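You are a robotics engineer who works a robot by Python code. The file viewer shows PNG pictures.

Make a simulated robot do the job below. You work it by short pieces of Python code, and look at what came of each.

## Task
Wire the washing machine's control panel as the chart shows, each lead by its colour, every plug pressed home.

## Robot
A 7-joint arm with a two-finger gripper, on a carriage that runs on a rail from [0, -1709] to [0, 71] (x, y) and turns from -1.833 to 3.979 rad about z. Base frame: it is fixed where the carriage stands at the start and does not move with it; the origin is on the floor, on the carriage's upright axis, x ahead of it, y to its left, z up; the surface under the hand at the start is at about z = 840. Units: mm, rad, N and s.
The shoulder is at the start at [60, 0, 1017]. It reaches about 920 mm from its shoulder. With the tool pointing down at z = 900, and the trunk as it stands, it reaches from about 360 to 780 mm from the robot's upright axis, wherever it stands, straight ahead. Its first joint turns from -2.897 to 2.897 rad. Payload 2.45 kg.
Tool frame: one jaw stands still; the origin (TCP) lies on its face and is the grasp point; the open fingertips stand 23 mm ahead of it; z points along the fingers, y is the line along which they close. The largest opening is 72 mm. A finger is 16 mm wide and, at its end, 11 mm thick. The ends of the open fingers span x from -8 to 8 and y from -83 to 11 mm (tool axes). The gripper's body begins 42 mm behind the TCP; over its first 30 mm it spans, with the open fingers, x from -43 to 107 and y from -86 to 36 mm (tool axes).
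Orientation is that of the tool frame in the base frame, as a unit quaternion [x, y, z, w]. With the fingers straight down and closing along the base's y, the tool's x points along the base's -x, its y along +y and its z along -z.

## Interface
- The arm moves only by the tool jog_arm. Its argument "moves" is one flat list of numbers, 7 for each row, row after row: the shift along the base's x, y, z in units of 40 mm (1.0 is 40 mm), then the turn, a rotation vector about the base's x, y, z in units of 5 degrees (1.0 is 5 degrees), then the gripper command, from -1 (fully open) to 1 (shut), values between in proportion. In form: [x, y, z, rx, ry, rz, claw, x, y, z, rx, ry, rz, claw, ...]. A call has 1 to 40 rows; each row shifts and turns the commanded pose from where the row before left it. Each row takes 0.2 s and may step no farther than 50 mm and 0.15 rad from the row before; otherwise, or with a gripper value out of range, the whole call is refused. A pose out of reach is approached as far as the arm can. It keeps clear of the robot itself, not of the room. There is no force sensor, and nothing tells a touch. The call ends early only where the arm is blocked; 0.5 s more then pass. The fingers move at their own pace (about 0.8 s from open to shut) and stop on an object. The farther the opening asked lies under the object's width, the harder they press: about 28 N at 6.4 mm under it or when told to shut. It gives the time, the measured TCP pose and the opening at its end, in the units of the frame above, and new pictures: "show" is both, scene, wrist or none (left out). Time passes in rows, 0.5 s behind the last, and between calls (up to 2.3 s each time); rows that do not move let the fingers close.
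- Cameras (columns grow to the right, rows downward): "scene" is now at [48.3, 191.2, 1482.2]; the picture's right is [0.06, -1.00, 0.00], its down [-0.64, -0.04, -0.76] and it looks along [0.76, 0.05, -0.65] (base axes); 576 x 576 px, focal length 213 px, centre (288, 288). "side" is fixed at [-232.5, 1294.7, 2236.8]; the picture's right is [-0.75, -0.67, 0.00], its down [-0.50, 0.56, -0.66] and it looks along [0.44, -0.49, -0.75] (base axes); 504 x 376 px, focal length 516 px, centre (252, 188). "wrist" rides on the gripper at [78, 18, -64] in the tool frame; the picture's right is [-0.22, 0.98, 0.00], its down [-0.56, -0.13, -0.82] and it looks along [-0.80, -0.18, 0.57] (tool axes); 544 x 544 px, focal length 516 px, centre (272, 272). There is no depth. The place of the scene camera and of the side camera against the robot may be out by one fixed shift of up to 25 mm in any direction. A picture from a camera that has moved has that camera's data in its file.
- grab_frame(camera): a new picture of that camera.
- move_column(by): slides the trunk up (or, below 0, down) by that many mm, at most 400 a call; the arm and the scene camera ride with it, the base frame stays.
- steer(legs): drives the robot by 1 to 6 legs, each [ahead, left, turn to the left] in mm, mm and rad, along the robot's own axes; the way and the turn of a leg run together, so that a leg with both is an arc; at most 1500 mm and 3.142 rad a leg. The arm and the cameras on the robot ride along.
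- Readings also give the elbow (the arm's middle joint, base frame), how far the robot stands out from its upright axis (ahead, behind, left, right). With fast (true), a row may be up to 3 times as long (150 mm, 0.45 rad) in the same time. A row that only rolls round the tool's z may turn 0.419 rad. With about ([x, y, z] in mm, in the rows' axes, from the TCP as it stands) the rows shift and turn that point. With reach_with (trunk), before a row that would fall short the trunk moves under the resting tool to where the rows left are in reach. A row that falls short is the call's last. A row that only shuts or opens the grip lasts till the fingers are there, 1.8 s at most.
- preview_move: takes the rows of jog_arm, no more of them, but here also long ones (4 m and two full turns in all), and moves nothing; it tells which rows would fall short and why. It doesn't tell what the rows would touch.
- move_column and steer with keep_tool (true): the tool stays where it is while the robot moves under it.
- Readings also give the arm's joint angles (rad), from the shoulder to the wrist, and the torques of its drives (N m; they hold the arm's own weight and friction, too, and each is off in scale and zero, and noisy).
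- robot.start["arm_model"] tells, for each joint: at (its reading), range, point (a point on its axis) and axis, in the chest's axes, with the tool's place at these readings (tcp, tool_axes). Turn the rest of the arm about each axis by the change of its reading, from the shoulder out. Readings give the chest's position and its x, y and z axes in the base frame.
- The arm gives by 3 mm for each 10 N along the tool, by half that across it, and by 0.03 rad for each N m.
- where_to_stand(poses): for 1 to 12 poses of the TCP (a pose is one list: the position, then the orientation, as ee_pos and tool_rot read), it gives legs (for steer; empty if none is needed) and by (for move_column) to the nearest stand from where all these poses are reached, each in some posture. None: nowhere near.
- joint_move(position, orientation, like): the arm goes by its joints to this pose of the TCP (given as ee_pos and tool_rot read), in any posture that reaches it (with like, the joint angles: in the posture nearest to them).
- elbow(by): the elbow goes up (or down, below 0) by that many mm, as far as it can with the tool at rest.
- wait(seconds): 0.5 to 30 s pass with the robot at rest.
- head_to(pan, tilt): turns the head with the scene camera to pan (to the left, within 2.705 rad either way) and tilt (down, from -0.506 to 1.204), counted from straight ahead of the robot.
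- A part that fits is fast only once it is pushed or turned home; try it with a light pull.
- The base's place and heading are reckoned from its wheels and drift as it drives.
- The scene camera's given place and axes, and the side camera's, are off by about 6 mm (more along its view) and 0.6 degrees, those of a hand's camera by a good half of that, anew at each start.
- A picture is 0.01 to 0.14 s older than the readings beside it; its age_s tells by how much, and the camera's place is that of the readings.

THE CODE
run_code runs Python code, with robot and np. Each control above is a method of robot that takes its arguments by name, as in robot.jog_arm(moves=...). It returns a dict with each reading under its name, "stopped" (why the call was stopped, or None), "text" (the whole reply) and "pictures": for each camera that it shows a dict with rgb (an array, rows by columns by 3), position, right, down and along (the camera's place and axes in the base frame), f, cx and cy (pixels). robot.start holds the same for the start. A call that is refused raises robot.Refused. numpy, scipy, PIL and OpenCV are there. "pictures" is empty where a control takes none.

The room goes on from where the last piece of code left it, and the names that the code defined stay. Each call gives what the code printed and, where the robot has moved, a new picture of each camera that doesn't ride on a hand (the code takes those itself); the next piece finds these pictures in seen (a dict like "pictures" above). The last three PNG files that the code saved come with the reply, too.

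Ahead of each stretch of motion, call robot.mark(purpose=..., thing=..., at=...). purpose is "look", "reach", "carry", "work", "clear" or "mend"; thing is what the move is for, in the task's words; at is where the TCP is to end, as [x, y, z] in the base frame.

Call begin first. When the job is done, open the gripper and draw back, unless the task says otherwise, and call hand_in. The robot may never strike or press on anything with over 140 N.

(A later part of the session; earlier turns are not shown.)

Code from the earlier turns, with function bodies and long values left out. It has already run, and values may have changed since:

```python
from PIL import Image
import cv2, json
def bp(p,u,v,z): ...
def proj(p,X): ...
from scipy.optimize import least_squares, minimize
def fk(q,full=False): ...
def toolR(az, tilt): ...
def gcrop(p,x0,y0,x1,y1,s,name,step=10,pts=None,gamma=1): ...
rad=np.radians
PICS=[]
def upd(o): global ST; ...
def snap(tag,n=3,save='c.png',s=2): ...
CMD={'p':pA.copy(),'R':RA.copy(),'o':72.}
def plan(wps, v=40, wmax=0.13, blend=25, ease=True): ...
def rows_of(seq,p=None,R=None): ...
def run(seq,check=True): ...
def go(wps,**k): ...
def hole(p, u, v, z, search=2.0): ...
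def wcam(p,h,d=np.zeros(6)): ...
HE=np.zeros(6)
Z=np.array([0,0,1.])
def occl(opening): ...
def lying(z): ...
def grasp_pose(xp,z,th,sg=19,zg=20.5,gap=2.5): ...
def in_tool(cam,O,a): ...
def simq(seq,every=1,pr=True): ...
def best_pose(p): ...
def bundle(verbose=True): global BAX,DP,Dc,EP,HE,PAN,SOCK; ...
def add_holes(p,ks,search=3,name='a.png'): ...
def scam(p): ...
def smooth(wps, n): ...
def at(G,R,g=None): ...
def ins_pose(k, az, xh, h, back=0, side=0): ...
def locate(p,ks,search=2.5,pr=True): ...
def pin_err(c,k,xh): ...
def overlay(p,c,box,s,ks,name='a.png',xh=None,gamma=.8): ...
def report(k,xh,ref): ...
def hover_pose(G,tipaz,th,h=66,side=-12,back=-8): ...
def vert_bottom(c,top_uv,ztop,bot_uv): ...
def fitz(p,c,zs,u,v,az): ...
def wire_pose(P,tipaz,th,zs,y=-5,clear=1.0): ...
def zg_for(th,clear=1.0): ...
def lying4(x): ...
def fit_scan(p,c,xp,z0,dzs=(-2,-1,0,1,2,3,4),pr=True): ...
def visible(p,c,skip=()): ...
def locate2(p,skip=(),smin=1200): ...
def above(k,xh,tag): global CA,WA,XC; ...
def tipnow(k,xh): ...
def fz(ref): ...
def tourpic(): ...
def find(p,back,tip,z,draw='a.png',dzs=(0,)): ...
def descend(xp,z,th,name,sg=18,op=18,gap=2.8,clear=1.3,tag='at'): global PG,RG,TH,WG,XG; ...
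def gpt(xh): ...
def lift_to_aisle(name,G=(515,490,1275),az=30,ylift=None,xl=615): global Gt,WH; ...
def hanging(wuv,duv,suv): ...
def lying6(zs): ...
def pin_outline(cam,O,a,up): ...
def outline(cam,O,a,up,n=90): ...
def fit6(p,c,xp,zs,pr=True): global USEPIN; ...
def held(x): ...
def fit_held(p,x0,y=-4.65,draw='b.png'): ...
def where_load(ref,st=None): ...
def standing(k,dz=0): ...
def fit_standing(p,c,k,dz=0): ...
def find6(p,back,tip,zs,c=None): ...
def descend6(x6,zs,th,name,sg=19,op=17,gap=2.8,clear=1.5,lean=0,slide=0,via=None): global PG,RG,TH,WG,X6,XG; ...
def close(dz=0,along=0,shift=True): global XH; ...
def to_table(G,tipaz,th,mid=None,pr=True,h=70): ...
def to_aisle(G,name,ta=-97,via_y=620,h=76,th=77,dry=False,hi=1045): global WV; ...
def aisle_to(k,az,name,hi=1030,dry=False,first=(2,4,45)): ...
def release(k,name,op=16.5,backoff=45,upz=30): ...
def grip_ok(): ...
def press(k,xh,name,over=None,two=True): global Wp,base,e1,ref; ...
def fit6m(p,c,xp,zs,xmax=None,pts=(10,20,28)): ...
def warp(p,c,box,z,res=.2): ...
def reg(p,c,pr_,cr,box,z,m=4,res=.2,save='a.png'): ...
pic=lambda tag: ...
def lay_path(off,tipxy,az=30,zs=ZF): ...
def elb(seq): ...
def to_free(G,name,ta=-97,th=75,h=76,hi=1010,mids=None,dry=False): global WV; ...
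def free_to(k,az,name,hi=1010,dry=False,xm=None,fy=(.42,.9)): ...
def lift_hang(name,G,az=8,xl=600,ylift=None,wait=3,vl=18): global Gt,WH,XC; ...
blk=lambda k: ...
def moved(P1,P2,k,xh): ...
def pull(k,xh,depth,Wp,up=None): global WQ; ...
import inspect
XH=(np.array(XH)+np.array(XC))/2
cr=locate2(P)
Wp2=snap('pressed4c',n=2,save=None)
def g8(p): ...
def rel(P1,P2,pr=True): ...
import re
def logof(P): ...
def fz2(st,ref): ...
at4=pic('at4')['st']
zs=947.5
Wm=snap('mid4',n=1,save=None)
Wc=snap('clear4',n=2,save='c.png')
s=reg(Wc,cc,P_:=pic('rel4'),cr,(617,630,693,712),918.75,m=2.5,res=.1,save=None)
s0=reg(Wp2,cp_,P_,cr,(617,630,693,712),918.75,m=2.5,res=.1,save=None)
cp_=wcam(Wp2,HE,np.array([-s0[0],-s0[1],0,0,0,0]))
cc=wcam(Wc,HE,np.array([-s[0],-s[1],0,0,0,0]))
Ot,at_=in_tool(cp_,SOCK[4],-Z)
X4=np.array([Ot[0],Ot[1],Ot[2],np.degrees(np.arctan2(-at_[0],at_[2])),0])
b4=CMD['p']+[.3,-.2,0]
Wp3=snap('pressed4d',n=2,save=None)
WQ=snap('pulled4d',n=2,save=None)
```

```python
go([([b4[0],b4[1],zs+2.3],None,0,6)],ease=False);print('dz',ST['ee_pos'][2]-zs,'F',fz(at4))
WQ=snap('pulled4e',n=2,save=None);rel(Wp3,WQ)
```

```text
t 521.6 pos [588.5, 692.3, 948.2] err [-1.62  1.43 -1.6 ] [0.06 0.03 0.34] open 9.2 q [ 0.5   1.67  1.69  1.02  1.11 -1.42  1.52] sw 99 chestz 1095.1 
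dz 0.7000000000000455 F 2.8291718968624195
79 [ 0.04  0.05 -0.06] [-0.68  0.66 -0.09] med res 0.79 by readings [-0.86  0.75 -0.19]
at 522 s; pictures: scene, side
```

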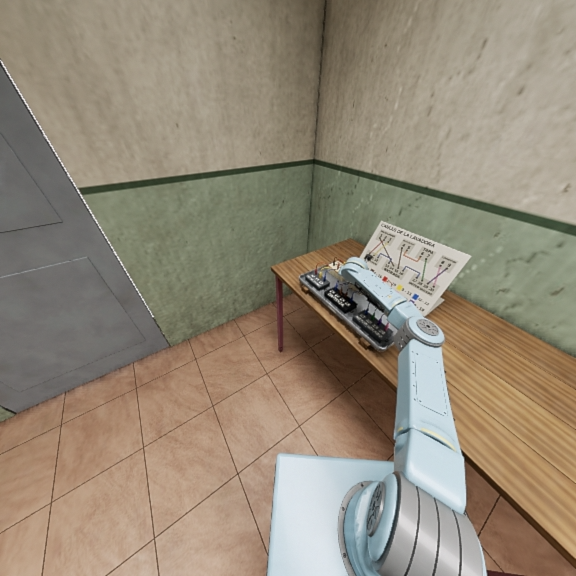

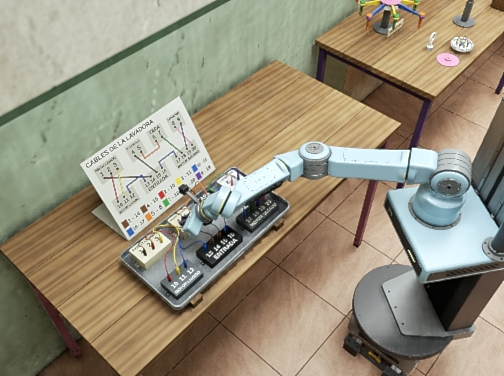

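```python
R=CMD['R'];pr=CMD['p']-[0,0,2.5];rt=R[:,1]
Re=toolR(rad(24),rad(62));end=np.array([535,655,1000.])
robot.mark(purpose='clear',thing='brown plug in socket 4',at=[float(v) for v in end])
s0_=[(pr,R,17),(pr+rt*1.2,R,17),(pr+rt*1.5-R[:,2]*9,R,17),(pr+rt*1.5-R[:,2]*28,R,17)]
sv=dict(CMD);CMD.update(p=s0_[-1][0],R=R,o=17);s1_=plan([(end,Re,30)],v=28,wmax=.1,ease=False);CMD.update(sv)
run(s0_+s1_);W=snap('rel4b',save='c.png')
```

```text
t 523.5 pos [533.9, 658.7, 999.4] err [-1.1  3.7 -0.6] [ 0.09 -0.03  0.29] open 30.2 q [ 0.64  1.66  1.67  1.49  0.93 -1.69  1.9 ] sw 97 chestz 1093.3
at 523 s; pictures: scene, side, c.png
```

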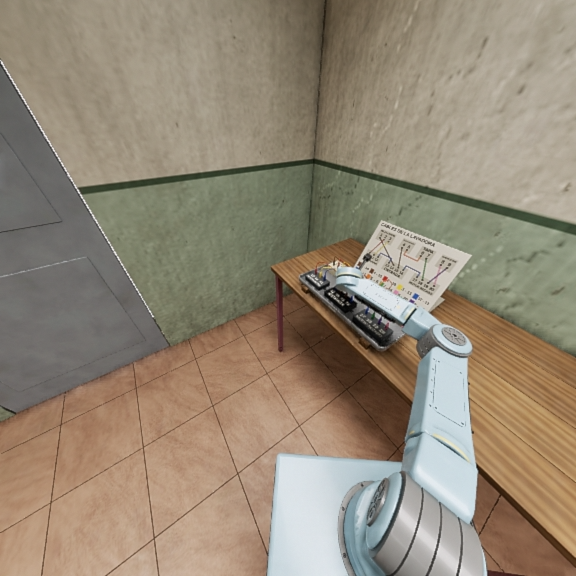

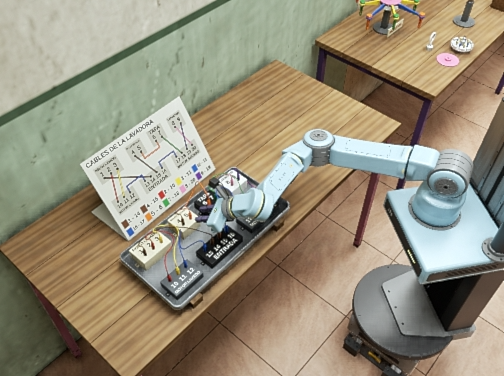

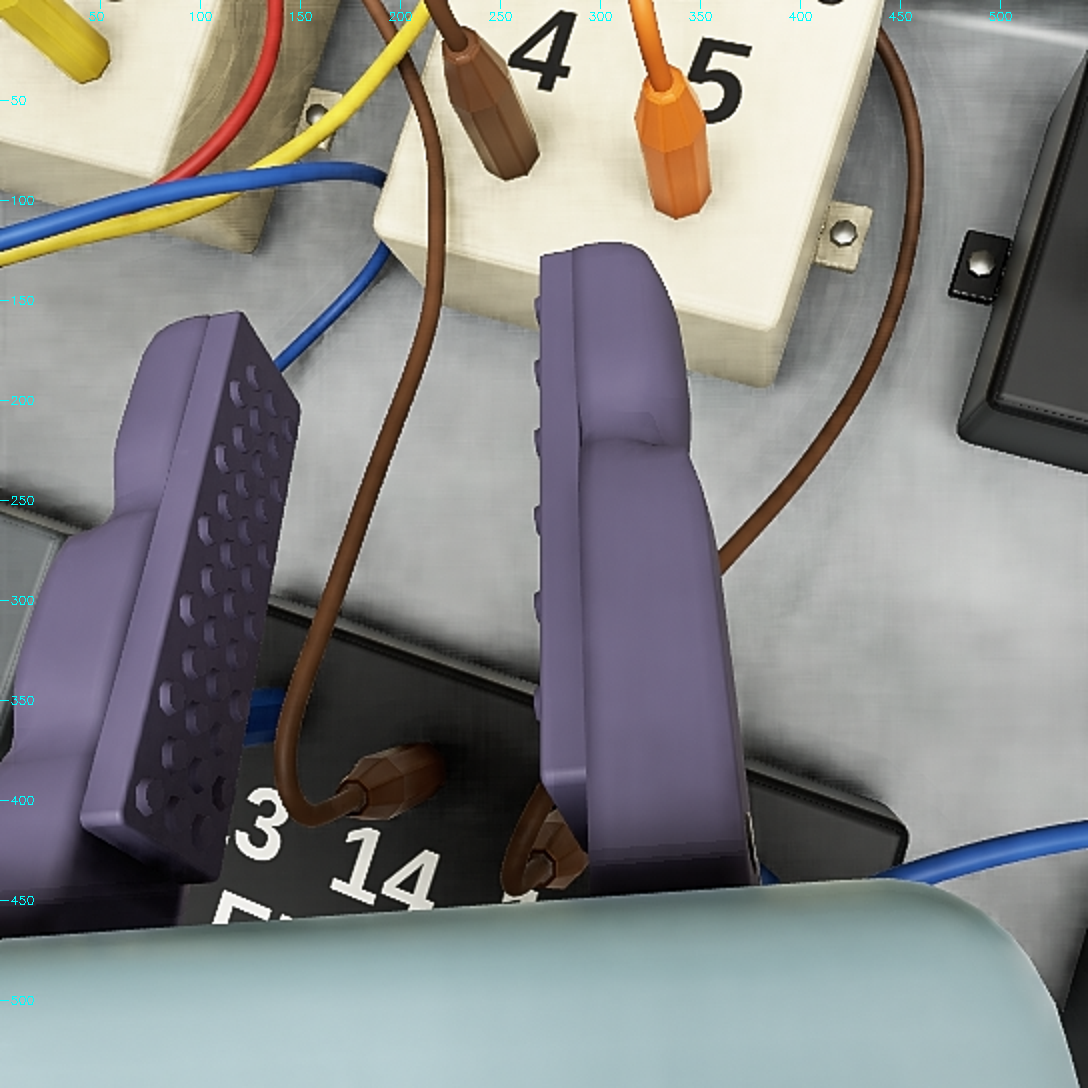

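```python
first={}
for i,P in enumerate(PICS):
    m=re.match(r'(pulled|above)(\d+)',P['tag'])
    if m and (m.group(1)=='pulled' or m.group(2)=='1'): first[int(m.group(2))]=i
print(first)
best={}
for k in range(1,21):
    c_=[]
    for i,P in enumerate(PICS):
        if i<=first[k] or 'st' not in P: continue
        if re.match(r'(pressed|pulled)%d\D*$'%k,P['tag']): continue
        c=wcam(P,HE);d=(SOCK[k]-c['position'])@c['along']
        if not 60<d<260: continue
        uv=proj(c,SOCK[k]);
        if not(18<uv[0]<526 and 30<uv[1]<425): continue
        m=occl(P['st']['opening']);u,v=int(uv[0]),int(uv[1])
        if m[max(0,v-14):v+16,u-14:u+14].mean()>.1: continue
        ray=SOCK[k]-c['position'];ob=np.degrees(np.arccos(-ray[2]/np.linalg.norm(ray)))
        c_.append((i,P['tag'],round(d),round(ob)))
    best[k]=c_;print(k,c_)
```

```text
{1: 14, 14: 29, 2: 39, 10: 47, 3: 56, 11: 62, 4: 196, 15: 81, 13: 90, 12: 99, 5: 108, 6: 115, 8: 123, 20: 131, 7: 140, 18: 149, 9: 157, 19: 164, 17: 177, 16: 184}
1 [(54, 'above3', 158, 40), (55, 'pressed3', 145, 45), (56, 'pulled3', 145, 44)]
2 []
3 [(69, 'above4', 163, 45)]
4 [(197, 'rel4b', 187, 30)]
5 [(109, 'rel5', 164, 31), (113, 'above6', 152, 46), (186, 'hover4', 141, 7), (187, 'at4', 120, 4), (188, 'held4', 120, 5), (189, 'pressed4b', 119, 4), (190, 'pressed4c', 119, 4), (191, 'pulled4b', 120, 5), (192, 'mid4', 128, 5), (193, 'clear4', 132, 5), (194, 'pressed4d', 119, 4), (195, 'pulled4d', 119, 5), (196, 'pulled4e', 119, 5), (197, 'rel4b', 180, 25)]
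6 [(116, 'rel6', 167, 33), (121, 'above8', 182, 46), (141, 'rel7', 173, 37)]
7 [(141, 'rel7', 165, 31)]
8 [(124, 'rel8', 165, 32), (158, 'rel9', 172, 38)]
9 [(158, 'rel9', 164, 31)]
10 [(63, 'after11', 181, 41), (97, 'above12', 158, 40), (98, 'pressed12', 144, 45), (99, 'pulled12', 143, 44), (100, 'rel12', 185, 46)]
11 [(100, 'rel12', 175, 40)]
12 []
13 [(91, 'rel13', 166, 34), (182, 'above16', 170, 47), (185, 'rel16', 195, 51)]
14 [(30, 'off14', 164, 36), (82, 'rel15', 178, 40), (88, 'above13', 132, 16), (89, 'pressed13', 116, 21), (90, 'pulled13', 117, 19), (91, 'rel13', 158, 30), (182, 'above16', 161, 40), (183, 'pressed16', 146, 44), (184, 'pulled16', 145, 43), (185, 'rel16', 186, 45), (197, 'rel4b', 194, 18)]
15 [(91, 'rel13', 149, 29), (185, 'rel16', 176, 40)]
16 []
17 [(178, 'rel17', 165, 34)]
18 [(165, 'rel19', 174, 40), (175, 'above17', 133, 17), (176, 'pressed17', 116, 20), (177, 'pulled17', 116, 19), (178, 'rel17', 157, 30)]
19 [(165, 'rel19', 165, 35), (178, 'rel17', 148, 29)]
20 [(150, 'rel18', 149, 28), (162, 'above19', 132, 17), (163, 'pressed19', 116, 21), (164, 'pulled19', 116, 19), (165, 'rel19', 157, 31), (171, 'at', 218, 92), (172, 'held', 219, 92), (173, 'held', 219, 92)]
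at 523 s; pictures: none, as the robot has not moved
```

```python
idx=lambda t:[i for i,p in enumerate(PICS) if p['tag']==t][-1]
print([(i,p['tag']) for i,p in enumerate(PICS) if 38<i<66])
ch={1:54,2:54,3:69,4:197,5:197,6:141,7:141,8:158,9:158,10:100,11:100,12:100,13:185,14:185,15:185,16:185,17:178,18:178,19:178,20:165}
tiles=[]
for k in range(1,21):
    P=PICS[ch[k]];c=wcam(P,HE);uv=proj(c,SOCK[k]+[0,0,9]);x,s=fit_standing(P,c,k,0);print(k,P['tag'],x.round(1),round(s,1),'lean',round(float(np.hypot(x[3],x[4])),1))
    I=np.pad(np.clip(P['rgb'],0,255).astype(np.uint8),((80,80),(80,80),(0,0)));u,v=int(uv[0])+80,int(uv[1])+80
    t=np.array(Image.fromarray(I[v-45:v+45,u-45:u+45]).resize((315,315),Image.BICUBIC));t=(255*(t/255.)**.7).astype(np.uint8);cv2.putText(t,str(k),(5,28),0,1,(255,0,255),2);tiles.append(t)
Image.fromarray(np.vstack([np.hstack(tiles[i:i+5]) for i in range(0,20,5)])).save('c.png')
```

```text
[(39, 'pulled2'), (40, 'hover_r2'), (41, 'hover_r2b'), (42, 'at'), (43, 'held'), (44, 'above10'), (45, 'pressed10'), (46, 'pressed10b'), (47, 'pulled10'), (48, 'off10'), (49, 'hover_y'), (50, 'at'), (51, 'held'), (52, 'over_aisle'), (53, 'over_aisle'), (54, 'above3'), (55, 'pressed3'), (56, 'pulled3'), (57, 'hover'), (58, 'at'), (59, 'held'), (60, 'above11'), (61, 'pressed11'), (62, 'pulled11'), (63, 'after11'), (64, 'hover'), (65, 'at')]
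1 above3 [  0.2  -0.  -33.    0.1   0.9] 5.3 lean 0.9
2 above3 [-0.1 -1.3 40.4  0.7 -0.9] 6.8 lean 1.2
3 above4 [-0.1  0.2 31.8  2.6  9.5] 6.1 lean 9.8
4 rel4b [-1.2  0.9 30.9  0.6  0.6] 5.8 lean 0.9
5 rel4b [-1.1  1.  32.2  0.3 -0.1] 6.2 lean 0.3
6 rel7 [-1.2  0.1 27.3 -1.2 -1.5] 6.3 lean 1.9
7 rel7 [-1.5  0.3 21.7  0.9 -2.4] 5.6 lean 2.5
8 rel9 [-0.5 -0.6 29.6  0.1  0.1] 4.7 lean 0.1
9 rel9 [ -0.2   0.  -12.4   0.4  -1.6] 5.0 lean 1.7
10 rel12 [ 0.7  1.  11.2  1.4 -3. ] 7.4 lean 3.3
11 rel12 [ 0.6 -0.2 31.8 -0.4  0.5] 5.5 lean 0.6
12 rel12 [ 0.8  0.4 34.8 -1.  -1.2] 5.9 lean 1.6
13 rel16 [-0.9 -1.1 27.1  1.  -0.2] 6.7 lean 1.0
14 rel16 [-1.  -1.  22.1  1.9  1.6] 5.6 lean 2.5
15 rel16 [-0.7 -0.5 20.8  1.1 -0.5] 5.7 lean 1.2
16 rel16 [-1.1 -0.8 18.3 -1.  -2.1] 5.9 lean 2.3
17 rel17 [ -0.4  -0.1 -25.3   0.2  -0.9] 5.8 lean 1.0
18 rel17 [-0.4 -0.3 26.6 -1.3 -0.9] 5.6 lean 1.6
19 rel17 [-0.5 -0.3 24.4  0.9 -1.3] 5.3 lean 1.6
20 rel19 [-0.5  0.4 26.8  3.2 -0.6] 3.9 lean 3.2
at 523 s; pictures: c.png
```

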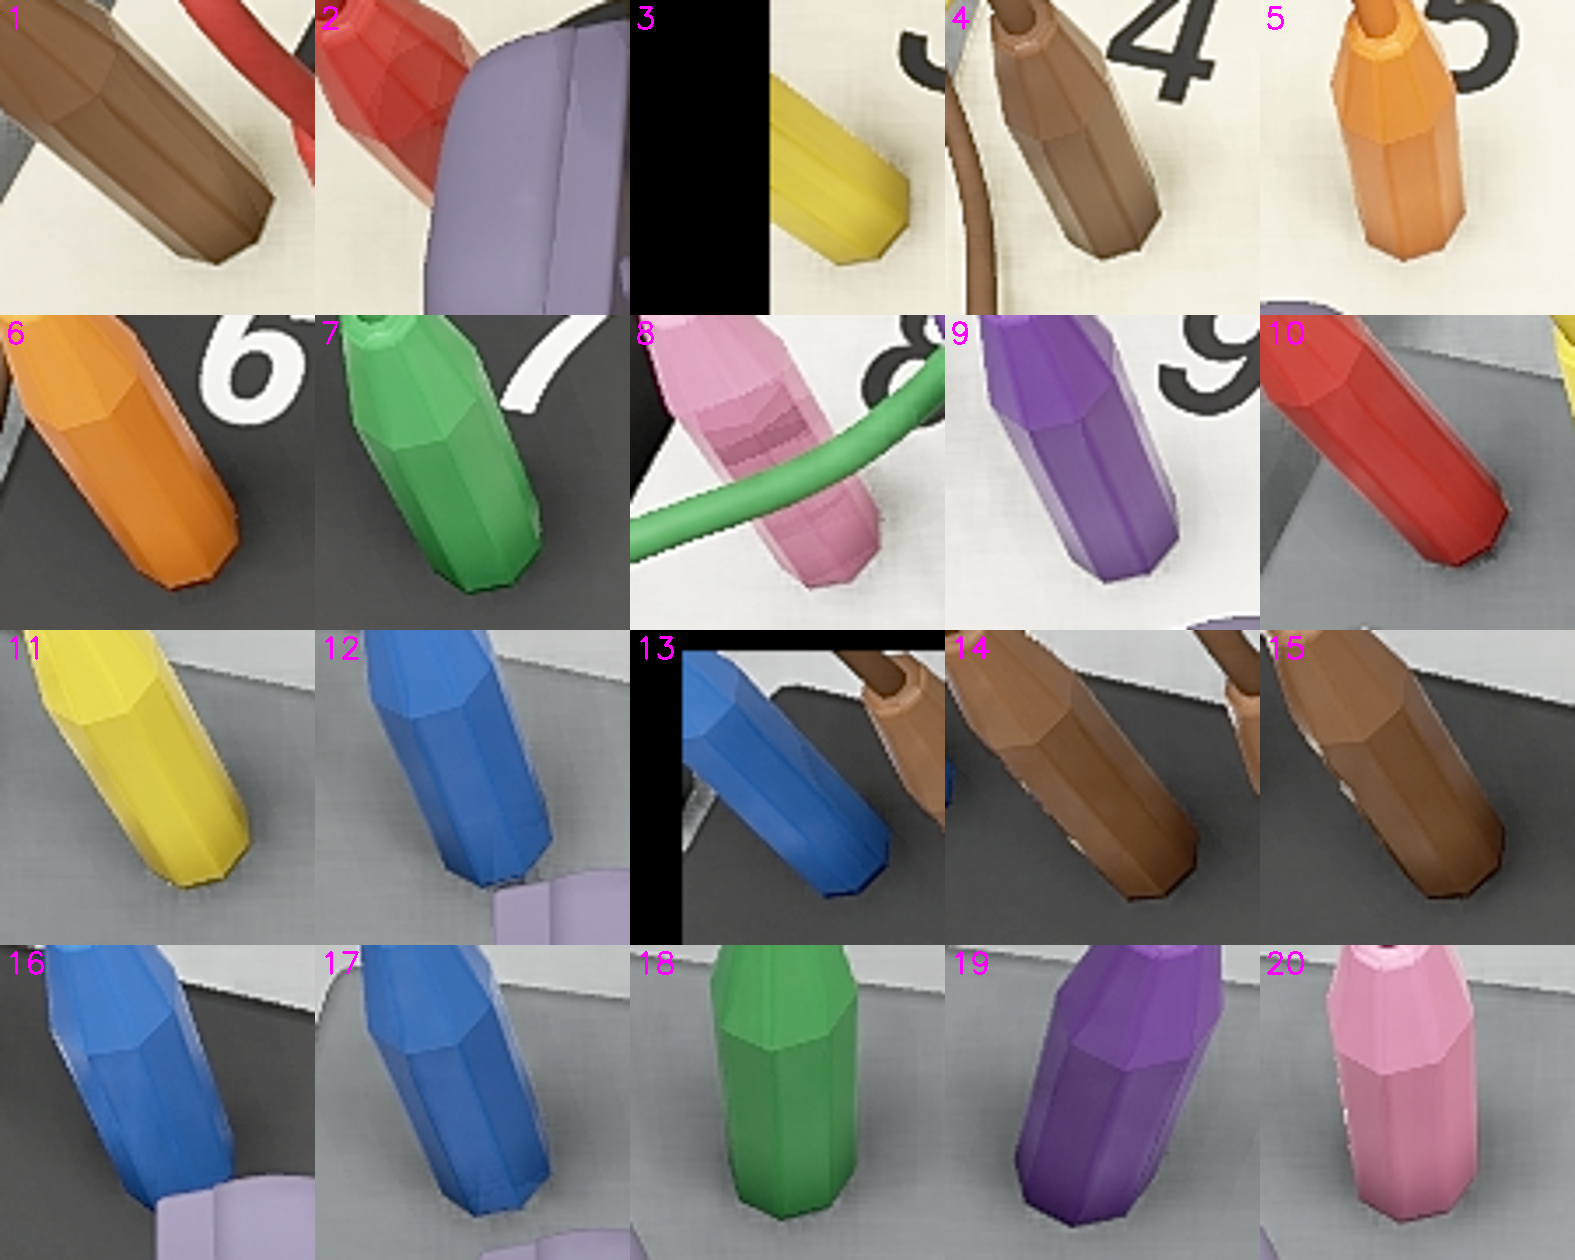

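```python
src=inspect.getsource(moved).replace('def moved(','def moved2(').replace('d[3:]/.02]',"(d[3:]-rr)/.00006]").replace("d=np.zeros(6);","rr=Rot.from_matrix(P2['R']@P1['R'].T).as_rotvec();d=np.r_[0,0,0,rr];").replace("loss='soft_l1'","loss='linear'")
exec(src)
last=None
for i,P in enumerate(PICS):
    m=re.match(r'(pressed|pulled)(\d+)',P['tag'])
    if not m: continue
    if m.group(1)=='pressed': last=P;continue
    print(P['tag'],moved2(last,P,int(m.group(2)),XH))
tiles=[]
for i,k in [(63,10),(97,10),(98,10),(100,10),(100,11),(97,11),(54,1),(197,3)]:
    P=PICS[i];c=wcam(P,HE);uv=proj(c,SOCK[k]+[0,0,3])
    I=np.pad(np.clip(P['rgb'],0,255).astype(np.uint8),((80,80),(80,80),(0,0)));u,v=int(uv[0])+80,int(uv[1])+80
    t=np.array(Image.fromarray(I[v-28:v+28,u-28:u+28]).resize((392,392),Image.BICUBIC));t=(255*(t/255.)**.7).astype(np.uint8);cv2.putText(t,f'{k} {P["tag"]}',(5,28),0,.8,(255,0,255),2);tiles.append(t)
Image.fromarray(np.vstack([np.hstack(tiles[i:i+4]) for i in range(0,8,4)])).save('c.png')
```

```text
pulled14 (array([0.01, 0.03, 0.03]), array([-0.58,  0.75, -0.06]))
pulled14 (array([0.06, 0.04, 0.05]), array([-0.82,  1.26, -0.07]))
pulled2 (array([0.07, 0.05, 0.01]), array([-0.89,  0.74, -0.12]))
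pulled10 (array([0.08, 0.02, 0.11]), array([-0.79,  0.9 , -0.01]))
pulled3 (array([ 0.4 ,  0.16, -0.31]), array([-0.72,  1.05,  0.08]))
pulled11 (array([ 0.08, -0.07,  0.07]), array([-0.79,  1.24,  0.1 ]))
pulled4 (array([0.1 , 0.15, 0.78]), array([-0.92,  0.98, -0.02]))
pulled15 (array([0.17, 0.1 , 2.07]), array([-1.02,  1.41,  0.07]))
pulled15 (array([ 0.07, -0.06,  0.13]), array([-0.81,  1.13,  0.01]))
pulled13 (array([ 0.02,  0.09, -0.02]), array([-0.82,  1.12, -0.01]))
pulled12 (array([-0.06, -0.24,  0.39]), array([-0.87,  1.09, -0.07]))
pulled5 (array([ 0.27,  0.12, -0.24]), array([-0.78,  0.99,  0.1 ]))
pulled6 (array([ 0.02, -0.02,  0.17]), array([-0.79,  1.31, -0.02]))
pulled8 (array([ 0.05, -0.06,  0.05]), array([-0.42,  0.91,  0.13]))
pulled20 (array([-0.09,  0.06,  0.09]), array([-0.82,  0.98, -0.15]))
pulled20 (array([-0.02, -0.  ,  0.16]), array([-1.17,  1.31, -0.18]))
pulled7 (array([ 0.15,  0.02, -0.05]), array([-0.74,  1.05,  0.14]))
pulled7 (array([ 0.23,  0.29, -0.24]), array([-0.97,  1.21, -0.2 ]))
pulled18 (array([0.09, 0.09, 0.4 ]), array([-1.05,  1.69, -0.01]))
pulled18 (array([0.05, 0.03, 0.11]), array([-0.83,  1.29, -0.06]))
pulled9 (array([ 0.72,  0.68, -0.68]), array([-0.87,  1.09, -0.37]))
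pulled19 (array([ 0.08, -0.07,  0.12]), array([-0.6 ,  1.01, -0.06]))
pulled17 (array([-0.09,  0.12,  0.36]), array([-0.72,  0.8 ,  0.07]))
pulled16 (array([ 0.08, -0.18,  0.33]), array([-0.78,  1.13, -0.12]))
pulled4b (array([0.09, 0.2 , 1.05]), array([-0.93,  1.2 , -0.07]))
pulled4d (array([0.02, 0.18, 0.13]), array([-0.75,  0.61, -0.19]))
pulled4e (array([0.04, 0.22, 0.1 ]), array([-0.89,  0.73, -0.24]))
at 523 s; pictures: c.png
```

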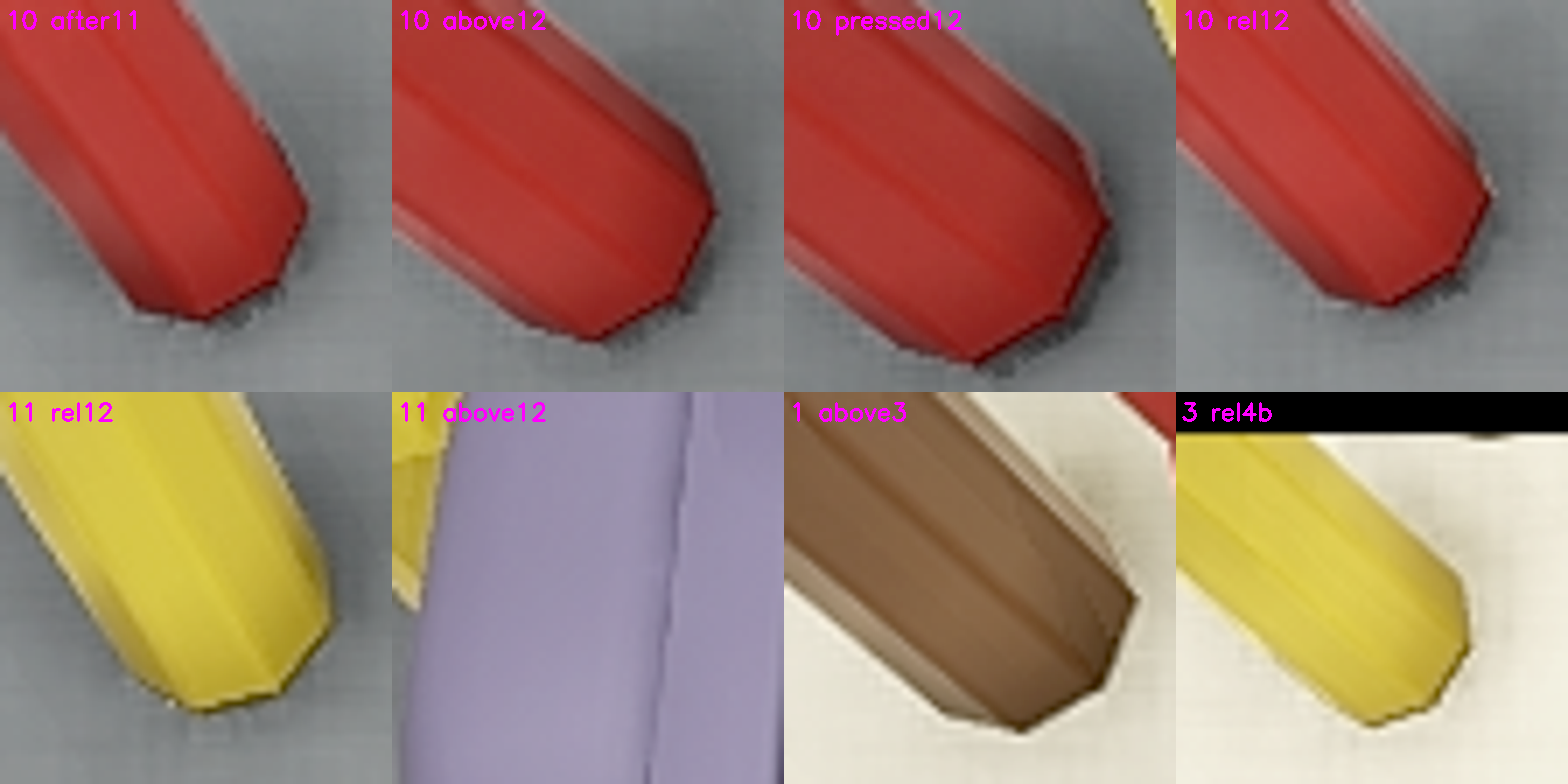

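```python
from scipy.ndimage import binary_dilation, map_coordinates, gaussian_filter
abv={int(re.match(r'above(\d+)',p['tag']).group(1)):i for i,p in enumerate(PICS) if re.match(r'above(\d+)',p['tag'])}
def numbox(k):
    x,y,_=SOCK[k];return (x+9,x+32,y-11,y+11) if k<10 else (x-31,x-8,y-13,y+13)
def wmask(P,c,box,z,res):
    m=occl(P['st']['opening']).astype(np.float32);m[430:]=1
    xs=np.arange(box[0],box[1],res);ys=np.arange(box[2],box[3],res);X,Y=np.meshgrid(xs,ys,indexing='ij');uv=proj(c,np.stack([X,Y,np.full_like(X,z)],-1)).astype(np.float32)
    M=cv2.remap(m,uv[...,0]-.5,uv[...,1]-.5,cv2.INTER_NEAREST,borderMode=cv2.BORDER_CONSTANT,borderValue=1)>0
    I=warp(P,c,box,z,res);mx,mn=I.max(2),I.min(2);sat=((mx-mn)>35)&((mx-mn)/(mx+1)>.28)
    return I.mean(2),~binary_dilation(M|sat,iterations=6)
def refs(k):
    out=[]
    for i,P in enumerate(PICS[:abv[k]]):
        if 'st' not in P: continue
        c=wcam(P,HE);d=(SOCK[k]-c['position'])@c['along']
        if not 60<d<235: continue
        uv=proj(c,SOCK[k])
        if not(18<uv[0]<526 and 18<uv[1]<415): continue
        u,v=int(uv[0]),int(uv[1])
        if occl(P['st']['opening'])[v-14:v+14,u-14:u+14].any(): continue
        huv,s,_=hole(c,*uv,SOCK[k][2],2.25)
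        if s<3000: continue
        _,ok=wmask(P,c,numbox(k),SOCK[k][2],.2)
        out.append((i,(bp(c,*huv,SOCK[k][2])-SOCK[k])[:2],ok.mean(),d))
    return out
def reg2(Pt,Pr,k,res=.1):
    z=SOCK[k][2];b=numbox(k);A,ma=wmask(Pr,wcam(Pr,HE),b,z,res);m=3.5;B,mb=wmask(Pt,wcam(Pt,HE),(b[0]-m,b[1]+m,b[2]-m,b[3]+m),z,res);n=int(round(m/res))
    A=gaussian_filter(A,2);B=gaussian_filter(B,2);best=(-2,0,0,0)
    def sc(i,j):
        Bc=B[i:i+A.shape[0],j:j+A.shape[1]];M=mb[i:i+A.shape[0],j:j+A.shape[1]]
        if Bc.shape!=A.shape: return -2,0
        M=M&ma
        if M.mean()<.12: return -2,0
        a=A[M]-A[M].mean();bb=Bc[M]-Bc[M].mean();return (a@bb)/np.sqrt((a@a)*(bb@bb)+1e-9),M.mean()
    best=max((sc(i,j)+(i,j) for i in range(0,2*n,4) for j in range(0,2*n,4)))
    best=max((sc(i,j)+(i,j) for i in range(max(0,best[2]-4),best[2]+5) for j in range(max(0,best[3]-4),best[3]+5)))
    return np.array([best[2]-n,best[3]-n])*res,best[0],best[1]
REFS={k:refs(k) for k in range(1,21)}
for k in REFS: print(k,[(i,o.round(1).tolist(),round(f,2),round(d)) for i,o,f,d in REFS[k]])
```

```text
Traceback (most recent call last):
  File "code229", line 38, in <module>
    REFS={k:refs(k) for k in range(1,21)}
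            ~~~~^^^
  File "code229", line 21, in refs
    huv,s,_=hole(c,*uv,SOCK[k][2],2.25)
            ~~~~^^^^^^^^^^^^^^^^^^^^^^^
  File "code16", line 17, in hole
    c=bp(p,u,v,z);g=gaussian_filter(p['rgb'].astype(float).mean(2),.5)
  File "code3", line 6, in bp
    o,d=ray(p,u,v); return o+d*(z-o[2])/d[2]
        ~~~^^^^^^^
TypeError: 'numpy.ndarray' object is not callable
at 523 s; pictures: none, as the robot has not moved
```

```python
import linecache,ast
defs={}
for n in range(0,232):
    L=linecache.getlines(f'code{n}')
    if not L: continue
    try: tr=ast.parse(''.join(L))
    except Exception: continue
    for nd in tr.body:
        if isinstance(nd,ast.FunctionDef): defs[nd.name]=(n,ast.get_source_segment(''.join(L),nd))
bad=[k for k in defs if k in globals() and not callable(globals()[k])];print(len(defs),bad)
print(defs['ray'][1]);exec(defs['ray'][1])
REFS={k:refs(k) for k in range(1,21)}
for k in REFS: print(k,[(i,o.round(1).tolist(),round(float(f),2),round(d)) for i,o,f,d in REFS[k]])
```

```text
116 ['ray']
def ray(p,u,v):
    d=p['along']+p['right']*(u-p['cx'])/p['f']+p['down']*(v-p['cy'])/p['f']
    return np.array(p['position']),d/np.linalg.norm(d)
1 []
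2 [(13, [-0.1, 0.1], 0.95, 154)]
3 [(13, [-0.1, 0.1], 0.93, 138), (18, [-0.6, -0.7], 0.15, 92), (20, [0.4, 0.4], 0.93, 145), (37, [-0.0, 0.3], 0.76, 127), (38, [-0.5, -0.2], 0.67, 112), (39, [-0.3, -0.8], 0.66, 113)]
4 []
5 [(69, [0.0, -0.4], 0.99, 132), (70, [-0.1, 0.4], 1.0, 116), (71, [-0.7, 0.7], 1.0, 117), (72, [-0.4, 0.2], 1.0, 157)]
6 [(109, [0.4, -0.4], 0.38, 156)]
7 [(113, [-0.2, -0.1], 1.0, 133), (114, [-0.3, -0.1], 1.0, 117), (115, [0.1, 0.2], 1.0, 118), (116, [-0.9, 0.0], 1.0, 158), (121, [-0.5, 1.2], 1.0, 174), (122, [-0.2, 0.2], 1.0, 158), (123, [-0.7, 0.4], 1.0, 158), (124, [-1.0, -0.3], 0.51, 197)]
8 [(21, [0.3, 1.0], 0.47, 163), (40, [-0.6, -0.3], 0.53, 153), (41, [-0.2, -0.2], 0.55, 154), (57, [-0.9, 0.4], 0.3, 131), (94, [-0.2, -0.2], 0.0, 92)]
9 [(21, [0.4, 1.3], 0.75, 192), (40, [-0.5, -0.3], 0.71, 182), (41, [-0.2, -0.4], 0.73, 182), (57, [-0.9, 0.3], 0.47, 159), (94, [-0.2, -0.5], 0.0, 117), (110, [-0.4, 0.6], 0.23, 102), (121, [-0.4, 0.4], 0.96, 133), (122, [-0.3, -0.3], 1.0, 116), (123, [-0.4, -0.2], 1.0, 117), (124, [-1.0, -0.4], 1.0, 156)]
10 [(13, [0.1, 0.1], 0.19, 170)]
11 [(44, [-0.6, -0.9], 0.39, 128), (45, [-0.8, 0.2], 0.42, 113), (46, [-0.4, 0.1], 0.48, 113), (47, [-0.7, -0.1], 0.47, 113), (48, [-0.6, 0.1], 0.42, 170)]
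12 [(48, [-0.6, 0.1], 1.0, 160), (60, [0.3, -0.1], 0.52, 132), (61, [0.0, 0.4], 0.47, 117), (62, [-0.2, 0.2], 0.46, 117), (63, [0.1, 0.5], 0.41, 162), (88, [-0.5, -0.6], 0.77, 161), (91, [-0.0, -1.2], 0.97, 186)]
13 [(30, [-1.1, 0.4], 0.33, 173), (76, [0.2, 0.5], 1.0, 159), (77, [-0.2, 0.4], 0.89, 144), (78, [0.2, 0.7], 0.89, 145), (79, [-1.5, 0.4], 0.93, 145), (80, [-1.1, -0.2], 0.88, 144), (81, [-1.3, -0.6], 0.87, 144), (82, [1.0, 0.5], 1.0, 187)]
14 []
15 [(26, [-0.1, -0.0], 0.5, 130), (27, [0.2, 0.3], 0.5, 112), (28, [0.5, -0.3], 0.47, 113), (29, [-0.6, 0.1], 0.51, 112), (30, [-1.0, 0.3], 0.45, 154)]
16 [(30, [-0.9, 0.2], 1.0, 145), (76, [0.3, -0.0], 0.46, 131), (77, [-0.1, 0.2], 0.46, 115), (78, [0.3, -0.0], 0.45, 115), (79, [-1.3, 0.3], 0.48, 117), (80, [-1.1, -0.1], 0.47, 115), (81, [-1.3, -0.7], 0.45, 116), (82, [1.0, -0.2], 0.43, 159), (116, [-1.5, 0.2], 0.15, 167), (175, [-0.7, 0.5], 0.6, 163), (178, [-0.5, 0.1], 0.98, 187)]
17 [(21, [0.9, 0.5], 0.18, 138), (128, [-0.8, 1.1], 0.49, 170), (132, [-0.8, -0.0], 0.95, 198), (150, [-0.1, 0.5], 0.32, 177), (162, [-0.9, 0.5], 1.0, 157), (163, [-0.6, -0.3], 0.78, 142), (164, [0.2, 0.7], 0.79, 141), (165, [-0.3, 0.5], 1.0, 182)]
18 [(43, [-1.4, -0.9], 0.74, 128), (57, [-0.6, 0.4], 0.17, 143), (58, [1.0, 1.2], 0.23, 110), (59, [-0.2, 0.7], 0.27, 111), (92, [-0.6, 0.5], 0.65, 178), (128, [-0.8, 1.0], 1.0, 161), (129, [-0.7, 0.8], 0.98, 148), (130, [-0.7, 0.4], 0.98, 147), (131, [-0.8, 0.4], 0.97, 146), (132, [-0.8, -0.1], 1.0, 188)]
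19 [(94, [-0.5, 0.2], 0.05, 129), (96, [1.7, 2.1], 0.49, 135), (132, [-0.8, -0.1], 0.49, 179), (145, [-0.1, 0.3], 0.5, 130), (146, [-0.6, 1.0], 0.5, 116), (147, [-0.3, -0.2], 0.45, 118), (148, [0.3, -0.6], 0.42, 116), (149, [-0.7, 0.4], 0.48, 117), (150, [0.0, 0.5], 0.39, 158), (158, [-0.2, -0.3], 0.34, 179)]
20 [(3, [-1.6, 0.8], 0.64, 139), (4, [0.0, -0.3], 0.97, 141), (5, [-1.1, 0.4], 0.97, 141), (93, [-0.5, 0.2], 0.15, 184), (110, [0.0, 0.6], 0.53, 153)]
at 523 s; pictures: none, as the robot has not moved
```

```python
BL=[(1,2,3),(4,5),(6,7),(8,9),(10,11,12),(13,14,15,16),(17,18,19,20)]
def blockrefs(k):
    o={}
    for j in [b for b in BL if k in b][0]:
        for i,of,f,d_ in REFS[j]:
            if PICS[i]['tag'].startswith(('above','pressed','pulled','rel','off','after','hover1')): o.setdefault(i,[]).append((abs(j-k),of))
    return {i:min(v,key=lambda t:t[0]) for i,v in o.items()}
def centre(Pt,k):
    est=[]
    for i,(dj,of) in blockrefs(k).items():
        if dj>2: continue
        s_,sc_,fr=reg2(Pt,PICS[i],k)
        if sc_>.93 and fr>.25: est.append(of+s_)
    est=np.array(est);return (np.median(est,0),est.std(0).round(2),len(est)) if len(est) else (None,None,0)
def foot(Pt,k,of,res=.05):
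    c=wcam(Pt,HE);S=SOCK[k]+[of[0],of[1],0];v=S-c['position'];tn=np.hypot(v[0],v[1])/-v[2];vd=v[:2]/np.hypot(v[0],v[1])
    I=np.asarray(Pt['rgb'],float);ch_=np.stack([gaussian_filter(I[...,j],.4) for j in range(3)],-1);ch_=ch_/(ch_.sum(2,keepdims=True)+20)
    a0=np.arctan2(-vd[1],-vd[0]);an=a0+np.radians(np.arange(-80,81,4));
    def pts(x,dr):
        rl=(an-rad(x[2]))%(np.pi/4)-np.pi/8;r=5*np.cos(np.pi/8)/np.cos(rl)+dr
        uv=proj(c,np.stack([S[0]+x[0]+r*np.cos(an),S[1]+x[1]+r*np.sin(an),np.full(len(an),S[2])],1));return uv
    def smp(uv): return np.stack([map_coordinates(ch_[...,j],uv.T[::-1]-.5,order=1,mode='nearest') for j in range(3)],1)
    f=lambda x:-np.linalg.norm(smp(pts(x,-.35))-smp(pts(x,.35)),axis=1).mean()
    cand=sorted((f([*(vd*h+np.array([-vd[1],vd[0]])*l),r]),h,l,r) for h in np.arange(-1,3,.25) for l in(-.4,0,.4) for r in range(0,45,9))
    _,h,l,r=cand[0];x0=np.r_[vd*h+np.array([-vd[1],vd[0]])*l,r]
    x=minimize(f,x0,method='Nelder-Mead',options=dict(initial_simplex=np.vstack([x0,x0+np.diag([.15,.15,4])]),xatol=.01,fatol=1e-5)).x
    return x[:2]@vd,x[:2]@np.array([-vd[1],vd[0]]),tn
TEST={1:[20,54,55],3:[69,72,197],4:[72,109,197],5:[109,113,197],6:[116,121,141],7:[141],8:[124,158],9:[158],10:[48,63,97,98,100],11:[63,100],12:[100],13:[91,182,185],14:[30,82,91,182,185],15:[82,91,185],16:[185],17:[178],18:[150,165,178],19:[165,178],20:[132,150,165]}
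for k,L in TEST.items():
    for i in L:
        of,sd,n=centre(PICS[i],k)
        if of is None: print(k,PICS[i]['tag'],'no ref');continue
        al,la,tn=foot(PICS[i],k,of);print(k,PICS[i]['tag'],'n',n,sd,'along',round(al,2),'across',round(la,2),'tan',round(tn,2),'gap',round(al/tn,2))
```

```text
1 off1 n 4 [0.07 0.09] along -0.19 across 0.47 tan 0.94 gap -0.2
1 above3 n 4 [0.07 0.09] along -0.35 across 0.16 tan 0.85 gap -0.41
1 pressed3 n 4 [0.06 0.09] along -0.39 across 0.23 tan 1.01 gap -0.39
3 above4 n 5 [0.05 0.07] along -0.13 across 0.16 tan 0.99 gap -0.13
3 rel4 no ref
3 rel4b no ref
4 rel4 n 4 [0.06 0.09] along 0.86 across 0.66 tan 0.6 gap 1.44
4 rel5 n 1 [0. 0.] along 1.14 across 0.6 tan 0.78 gap 1.47
4 rel4b n 3 [0.03 0.09] along -0.28 across 0.01 tan 0.57 gap -0.48
5 rel5 n 4 [0.06 0.06] along -0.37 across 0.09 tan 0.6 gap -0.62
5 above6 n 4 [0.06 0.02] along -0.28 across 0.04 tan 1.05 gap -0.27
5 rel4b n 4 [0.06 0.06] along -0.21 across 0.06 tan 0.47 gap -0.44
6 rel6 n 7 [0.06 0.14] along -0.55 across 0.07 tan 0.65 gap -0.84
6 above8 n 7 [0.05 0.14] along -0.51 across -0.04 tan 1.04 gap -0.49
6 rel7 n 4 [0.05 0.12] along -0.35 across 0.09 tan 0.76 gap -0.47
7 rel7 n 8 [0.1  0.12] along -0.61 across 0.22 tan 0.61 gap -1.01
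8 rel8 n 4 [0.09 0.11] along -0.18 across 0.02 tan 0.63 gap -0.29
8 rel9 n 1 [0. 0.] along -0.46 across 0.08 tan 0.78 gap -0.59
9 rel9 n 4 [0.05 0.03] along 0.4 across 0.11 tan 0.61 gap 0.66
10 off10 n 3 [0.02 0.03] along 1.81 across 0.26 tan 0.65 gap 2.8
10 after11 n 1 [0. 0.] along 0.04 across 0.32 tan 0.86 gap 0.05
10 above12 n 4 [0.04 0.13] along 0.48 across 0.44 tan 0.84 gap 0.57
10 pressed12 n 4 [0.03 0.16] along 0.67 across 0.49 tan 1.0 gap 0.67
10 rel12 n 4 [0.04 0.16] along 0.62 across 0.53 tan 1.03 gap 0.6
11 after11 n 1 [0. 0.] along -0.55 across 0.09 tan 0.7 gap -0.78
11 rel12 no ref
12 rel12 n 7 [0.09 0.19] along 0.05 across 0.08 tan 0.69 gap 0.08
13 rel13 n 11 [0.08 0.08] along -1.02 across -0.15 tan 0.68 gap -1.51
13 above16 n 7 [0.08 0.04] along -0.73 across 0.36 tan 1.06 gap -0.69
13 rel16 n 11 [0.09 0.07] along -0.86 across 0.28 tan 1.21 gap -0.71
14 off14 n 6 [0.05 0.11] along -0.49 across -0.12 tan 0.73 gap -0.67
14 rel15 no ref
14 rel13 no ref
14 above16 n 6 [0.07 0.08] along -0.82 across 0.3 tan 0.83 gap -0.98
14 rel16 n 6 [0.06 0.11] along -0.94 across 0.22 tan 1.01 gap -0.93
15 rel15 n 1 [0. 0.] along 2.71 across -1.24 tan 0.68 gap 3.96
15 rel13 n 6 [0.14 0.09] along -0.2 across 0.19 tan 0.55 gap -0.36
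15 rel16 no ref
16 rel16 n 6 [0.11 0.18] along 1.48 across -0.88 tan 0.67 gap 2.21
17 rel17 n 9 [0.09 0.2 ] along -0.44 across -0.1 tan 0.67 gap -0.66
18 rel18 n 9 [0.06 0.05] along -0.16 across -0.1 tan 0.69 gap -0.24
18 rel19 n 8 [0.06 0.05] along -0.31 across -0.15 tan 0.84 gap -0.37
18 rel17 n 7 [0.06 0.07] along -0.24 across -0.16 tan 0.58 gap -0.41
19 rel19 n 6 [0.12 0.11] along -0.45 across 0.01 tan 0.69 gap -0.65
19 rel17 n 9 [0.09 0.13] along -0.51 across -0.01 tan 0.56 gap -0.9
20 rel20 n 7 [0.05 0.09] along -0.37 across 0.45 tan 0.66 gap -0.57
20 rel18 n 7 [0.05 0.09] along -0.63 across 0.22 tan 0.52 gap -1.21
20 rel19 n 3 [0.05 0.08] along -0.8 across 0.14 tan 0.6 gap -1.35
at 523 s; pictures: none, as the robot has not moved
```

```python
def showfoot(i,k,of=None,sz=11):
    Pt=PICS[i];of=centre(Pt,k)[0] if of is None else of;S=SOCK[k]+[of[0],of[1],0];res=.055
    I=warp(Pt,wcam(Pt,HE),(S[0]-sz,S[0]+sz,S[1]-sz,S[1]+sz),S[2],res)[::-1,::-1];I=np.ascontiguousarray((255*(np.clip(I,0,255)/255)**.75).astype(np.uint8))[:400,:400].copy()
    for r in(4.62,5.0):
        for a in np.arange(0,360,8): cv2.circle(I,(int(200+r/res*np.cos(rad(a))),int(200+r/res*np.sin(rad(a)))),1,(0,255,255),-1)
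    cv2.putText(I,f'{k} {Pt["tag"]}',(5,25),0,.7,(255,0,255),2);return I
L=[(158,9),(158,8),(124,8),(197,4),(109,4),(100,10),(98,10),(100,12),(185,16),(178,17),(178,18),(141,7)]
tiles=[showfoot(*a) for a in L]
Image.fromarray(np.vstack([np.hstack(tiles[i:i+4]) for i in range(0,12,4)])).save('c.png')
gcrop(PICS[158],130,0,400,140,5,'b.png',step=20)
```

```text
at 523 s; pictures: c.png, b.png
```

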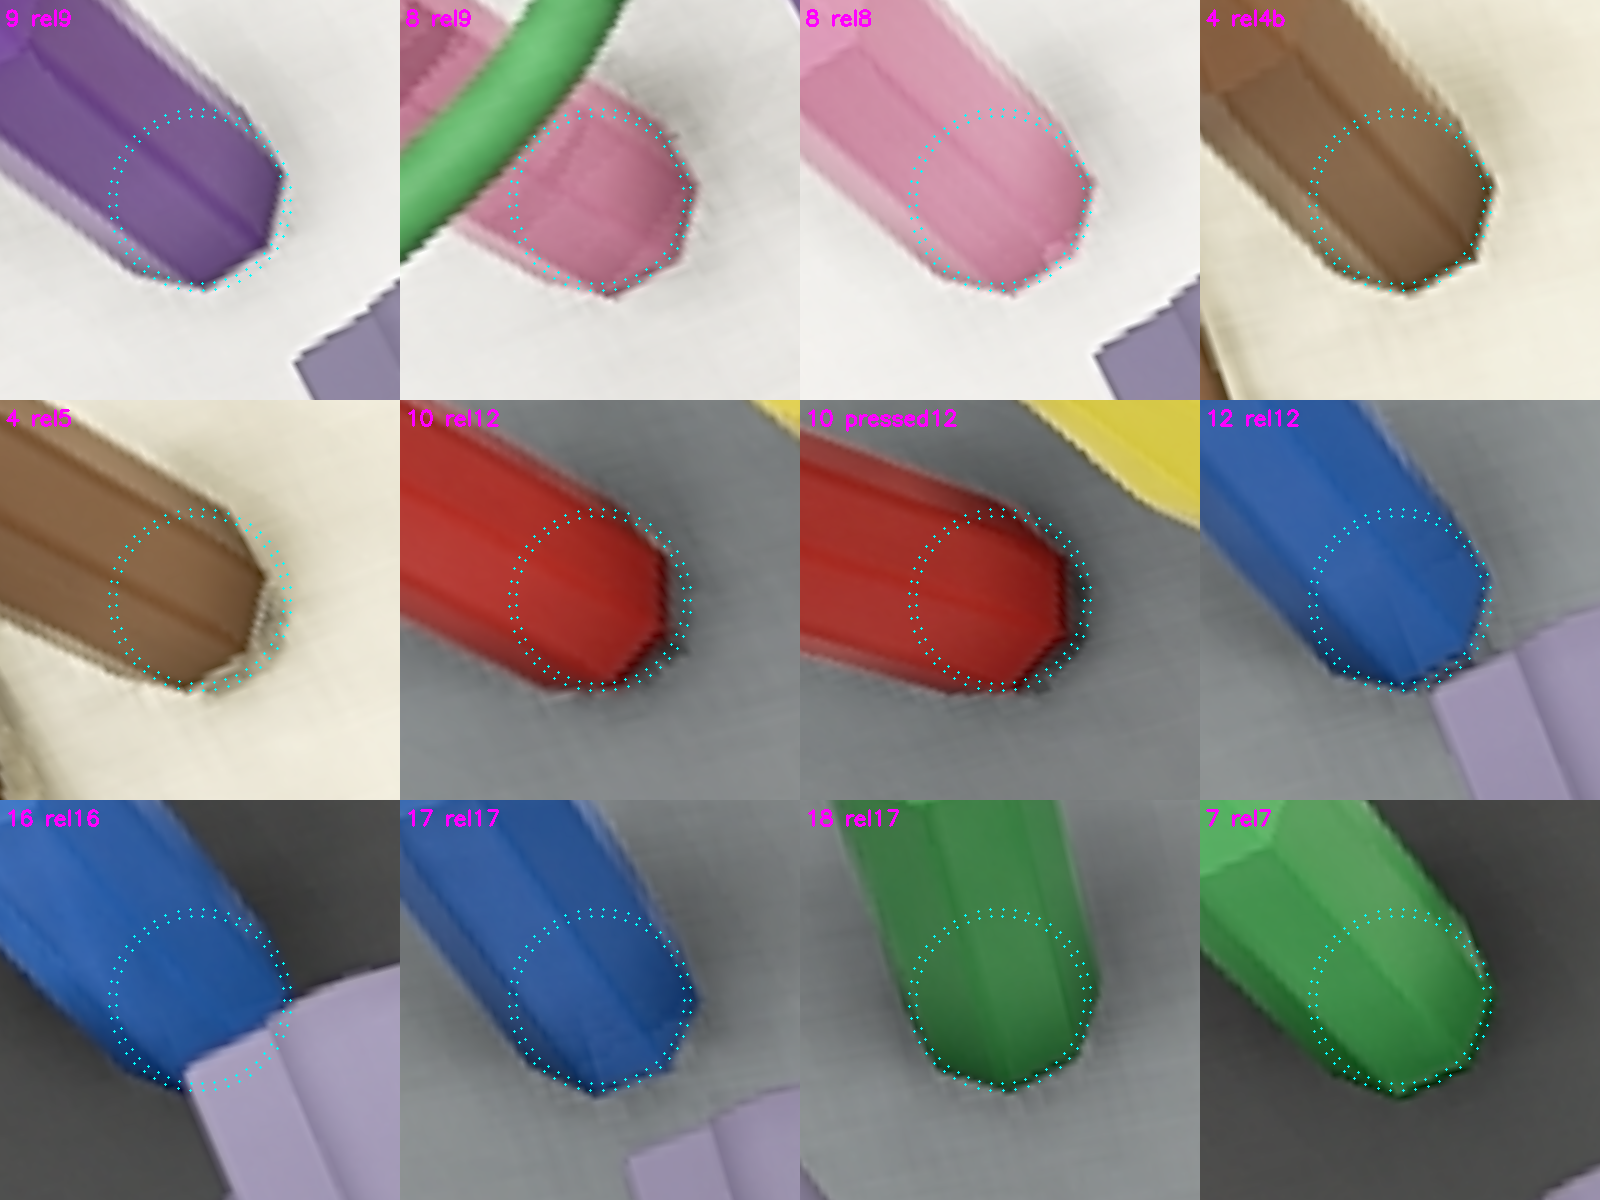

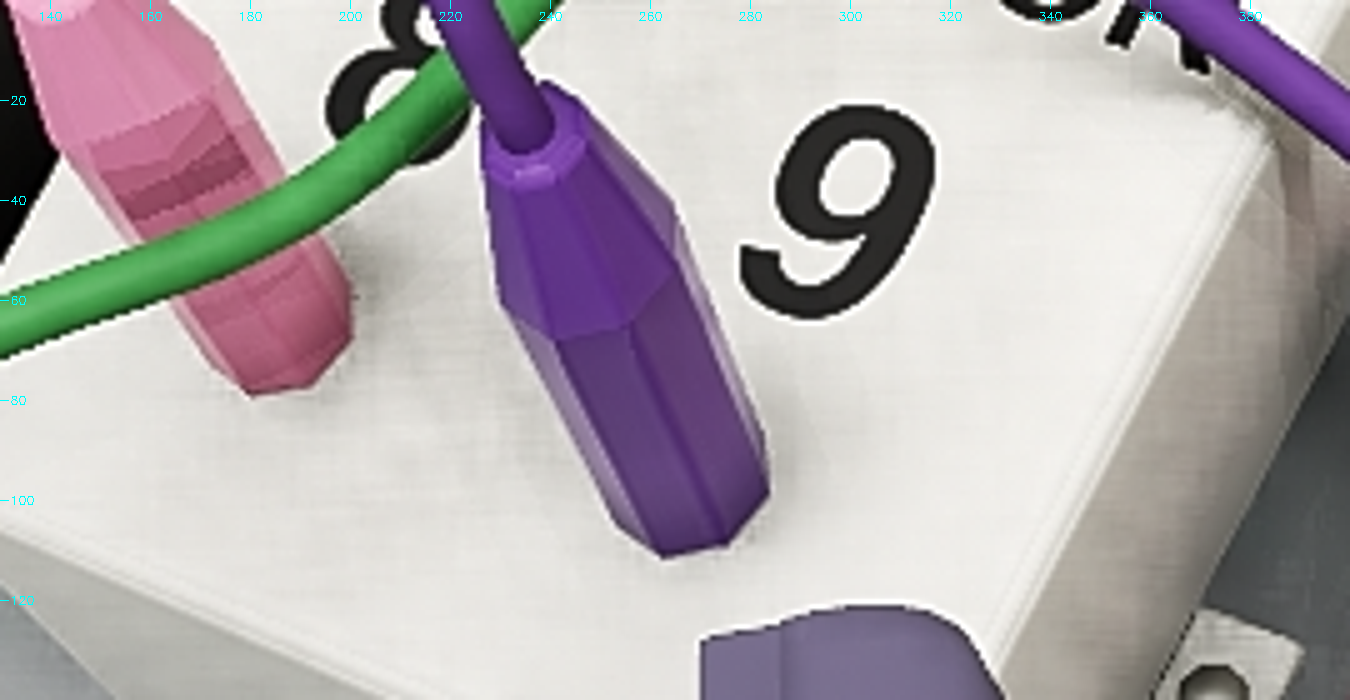

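```python
for t_ in ['pressed10b','pressed11','pressed12','pressed2','pressed9','pressed13']:
    P=pic(t_);R=P['R'];print(t_,P['tcp'],'az',np.degrees(np.arctan2(R[1,2],R[0,2])).round(1),'tilt',np.degrees(np.arccos(-R[2,2])).round(1),P['st']['joint angles'],P['st']['chest position'])
def gx(th,sg=18,zg=19): return np.array([-sg*np.sin(rad(th)),-4.65,zg+sg*np.cos(rad(th)),th,0])
for az in (28,33):
    for th in (55,60,65,70):
        p_,R_=ins_pose(10,az,gx(th),-10);sq=plan([(p_+[0,0,60],R_,18),(p_-[0,0,12],R_,18)]);q=simq(sq,pr=False)[-1]
        print(az,th,p_,q.round(2),np.linalg.norm(fk(q)[0]) if 0 else '',robot.preview_move(moves=rows_of(sq))['text'][:100])
```

```text
pressed10b [470.  851.2 924.6] az 26.2 tilt 74.1 [-0.342, 1.527, -0.426, 0.524, 2.053, -0.658, 2.114] [-1.4, 66.6, 1094.1]
pressed11 [469.6 818.3 928.5] az 26.4 tilt 73.6 [0.096, 1.517, 0.963, 0.883, 0.915, -1.253, 2.251] [0.4, 67.2, 1094.4]
pressed12 [471.2 787.2 927. ] az 26.3 tilt 72.2 [0.257, 1.625, 1.292, 1.075, 0.744, -1.447, 2.173] [-0.8, 66.7, 1098.0]
pressed2 [585.  810.3 940.9] az 38.1 tilt 75.3 [0.251, 1.492, 1.358, 0.656, 0.752, -0.777, 1.553] [-0.8, 67.9, 975.9]
pressed9 [586.  430.8 944.4] az 33.3 tilt 67.1 [1.281, 1.768, 1.508, 1.963, 0.618, -1.276, 1.679] [-1.7, 68.2, 1096.4]
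pressed13 [467.7 707.3 927.5] az 21.1 tilt 70.9 [0.398, 1.499, 1.143, 1.417, 0.951, -1.684, 2.464] [-0.8, 68.6, 1095.9]
28 55 [474.43 852.03 931.7 ] [-0.12  1.69  1.83  0.21  0.76 -1.04  1.37]  would fall short: row 8 (row 8: the arm is stretched; short by 10.0 mm and 0.0 rad; the last pose is
28 60 [473.64 851.61 930.31] [-0.04  1.71  1.68  0.41  0.74 -1.1   1.56]  every row is in reach
28 65 [472.96 851.25 928.84] [-0.    1.73  1.67  0.51  0.61 -1.13  1.68]  every row is in reach
28 70 [472.4  850.95 927.3 ] [ 0.01  1.76  1.66  0.56  0.48 -1.15  1.78]  every row is in reach
33 55 [475.46 851.06 931.7 ] [ 0.    1.69  1.68  0.46  0.88 -1.08  1.41]  every row is in reach
33 60 [474.72 850.58 930.31] [ 0.05  1.72  1.67  0.57  0.74 -1.1   1.54]  every row is in reach
33 65 [474.08 850.16 928.84] [ 0.07  1.74  1.66  0.64  0.61 -1.1   1.65]  every row is in reach
33 70 [473.54 849.82 927.3 ] [ 0.09  1.77  1.65  0.68  0.47 -1.11  1.74]  every row is in reach
at 523 s; pictures: scene, side
```

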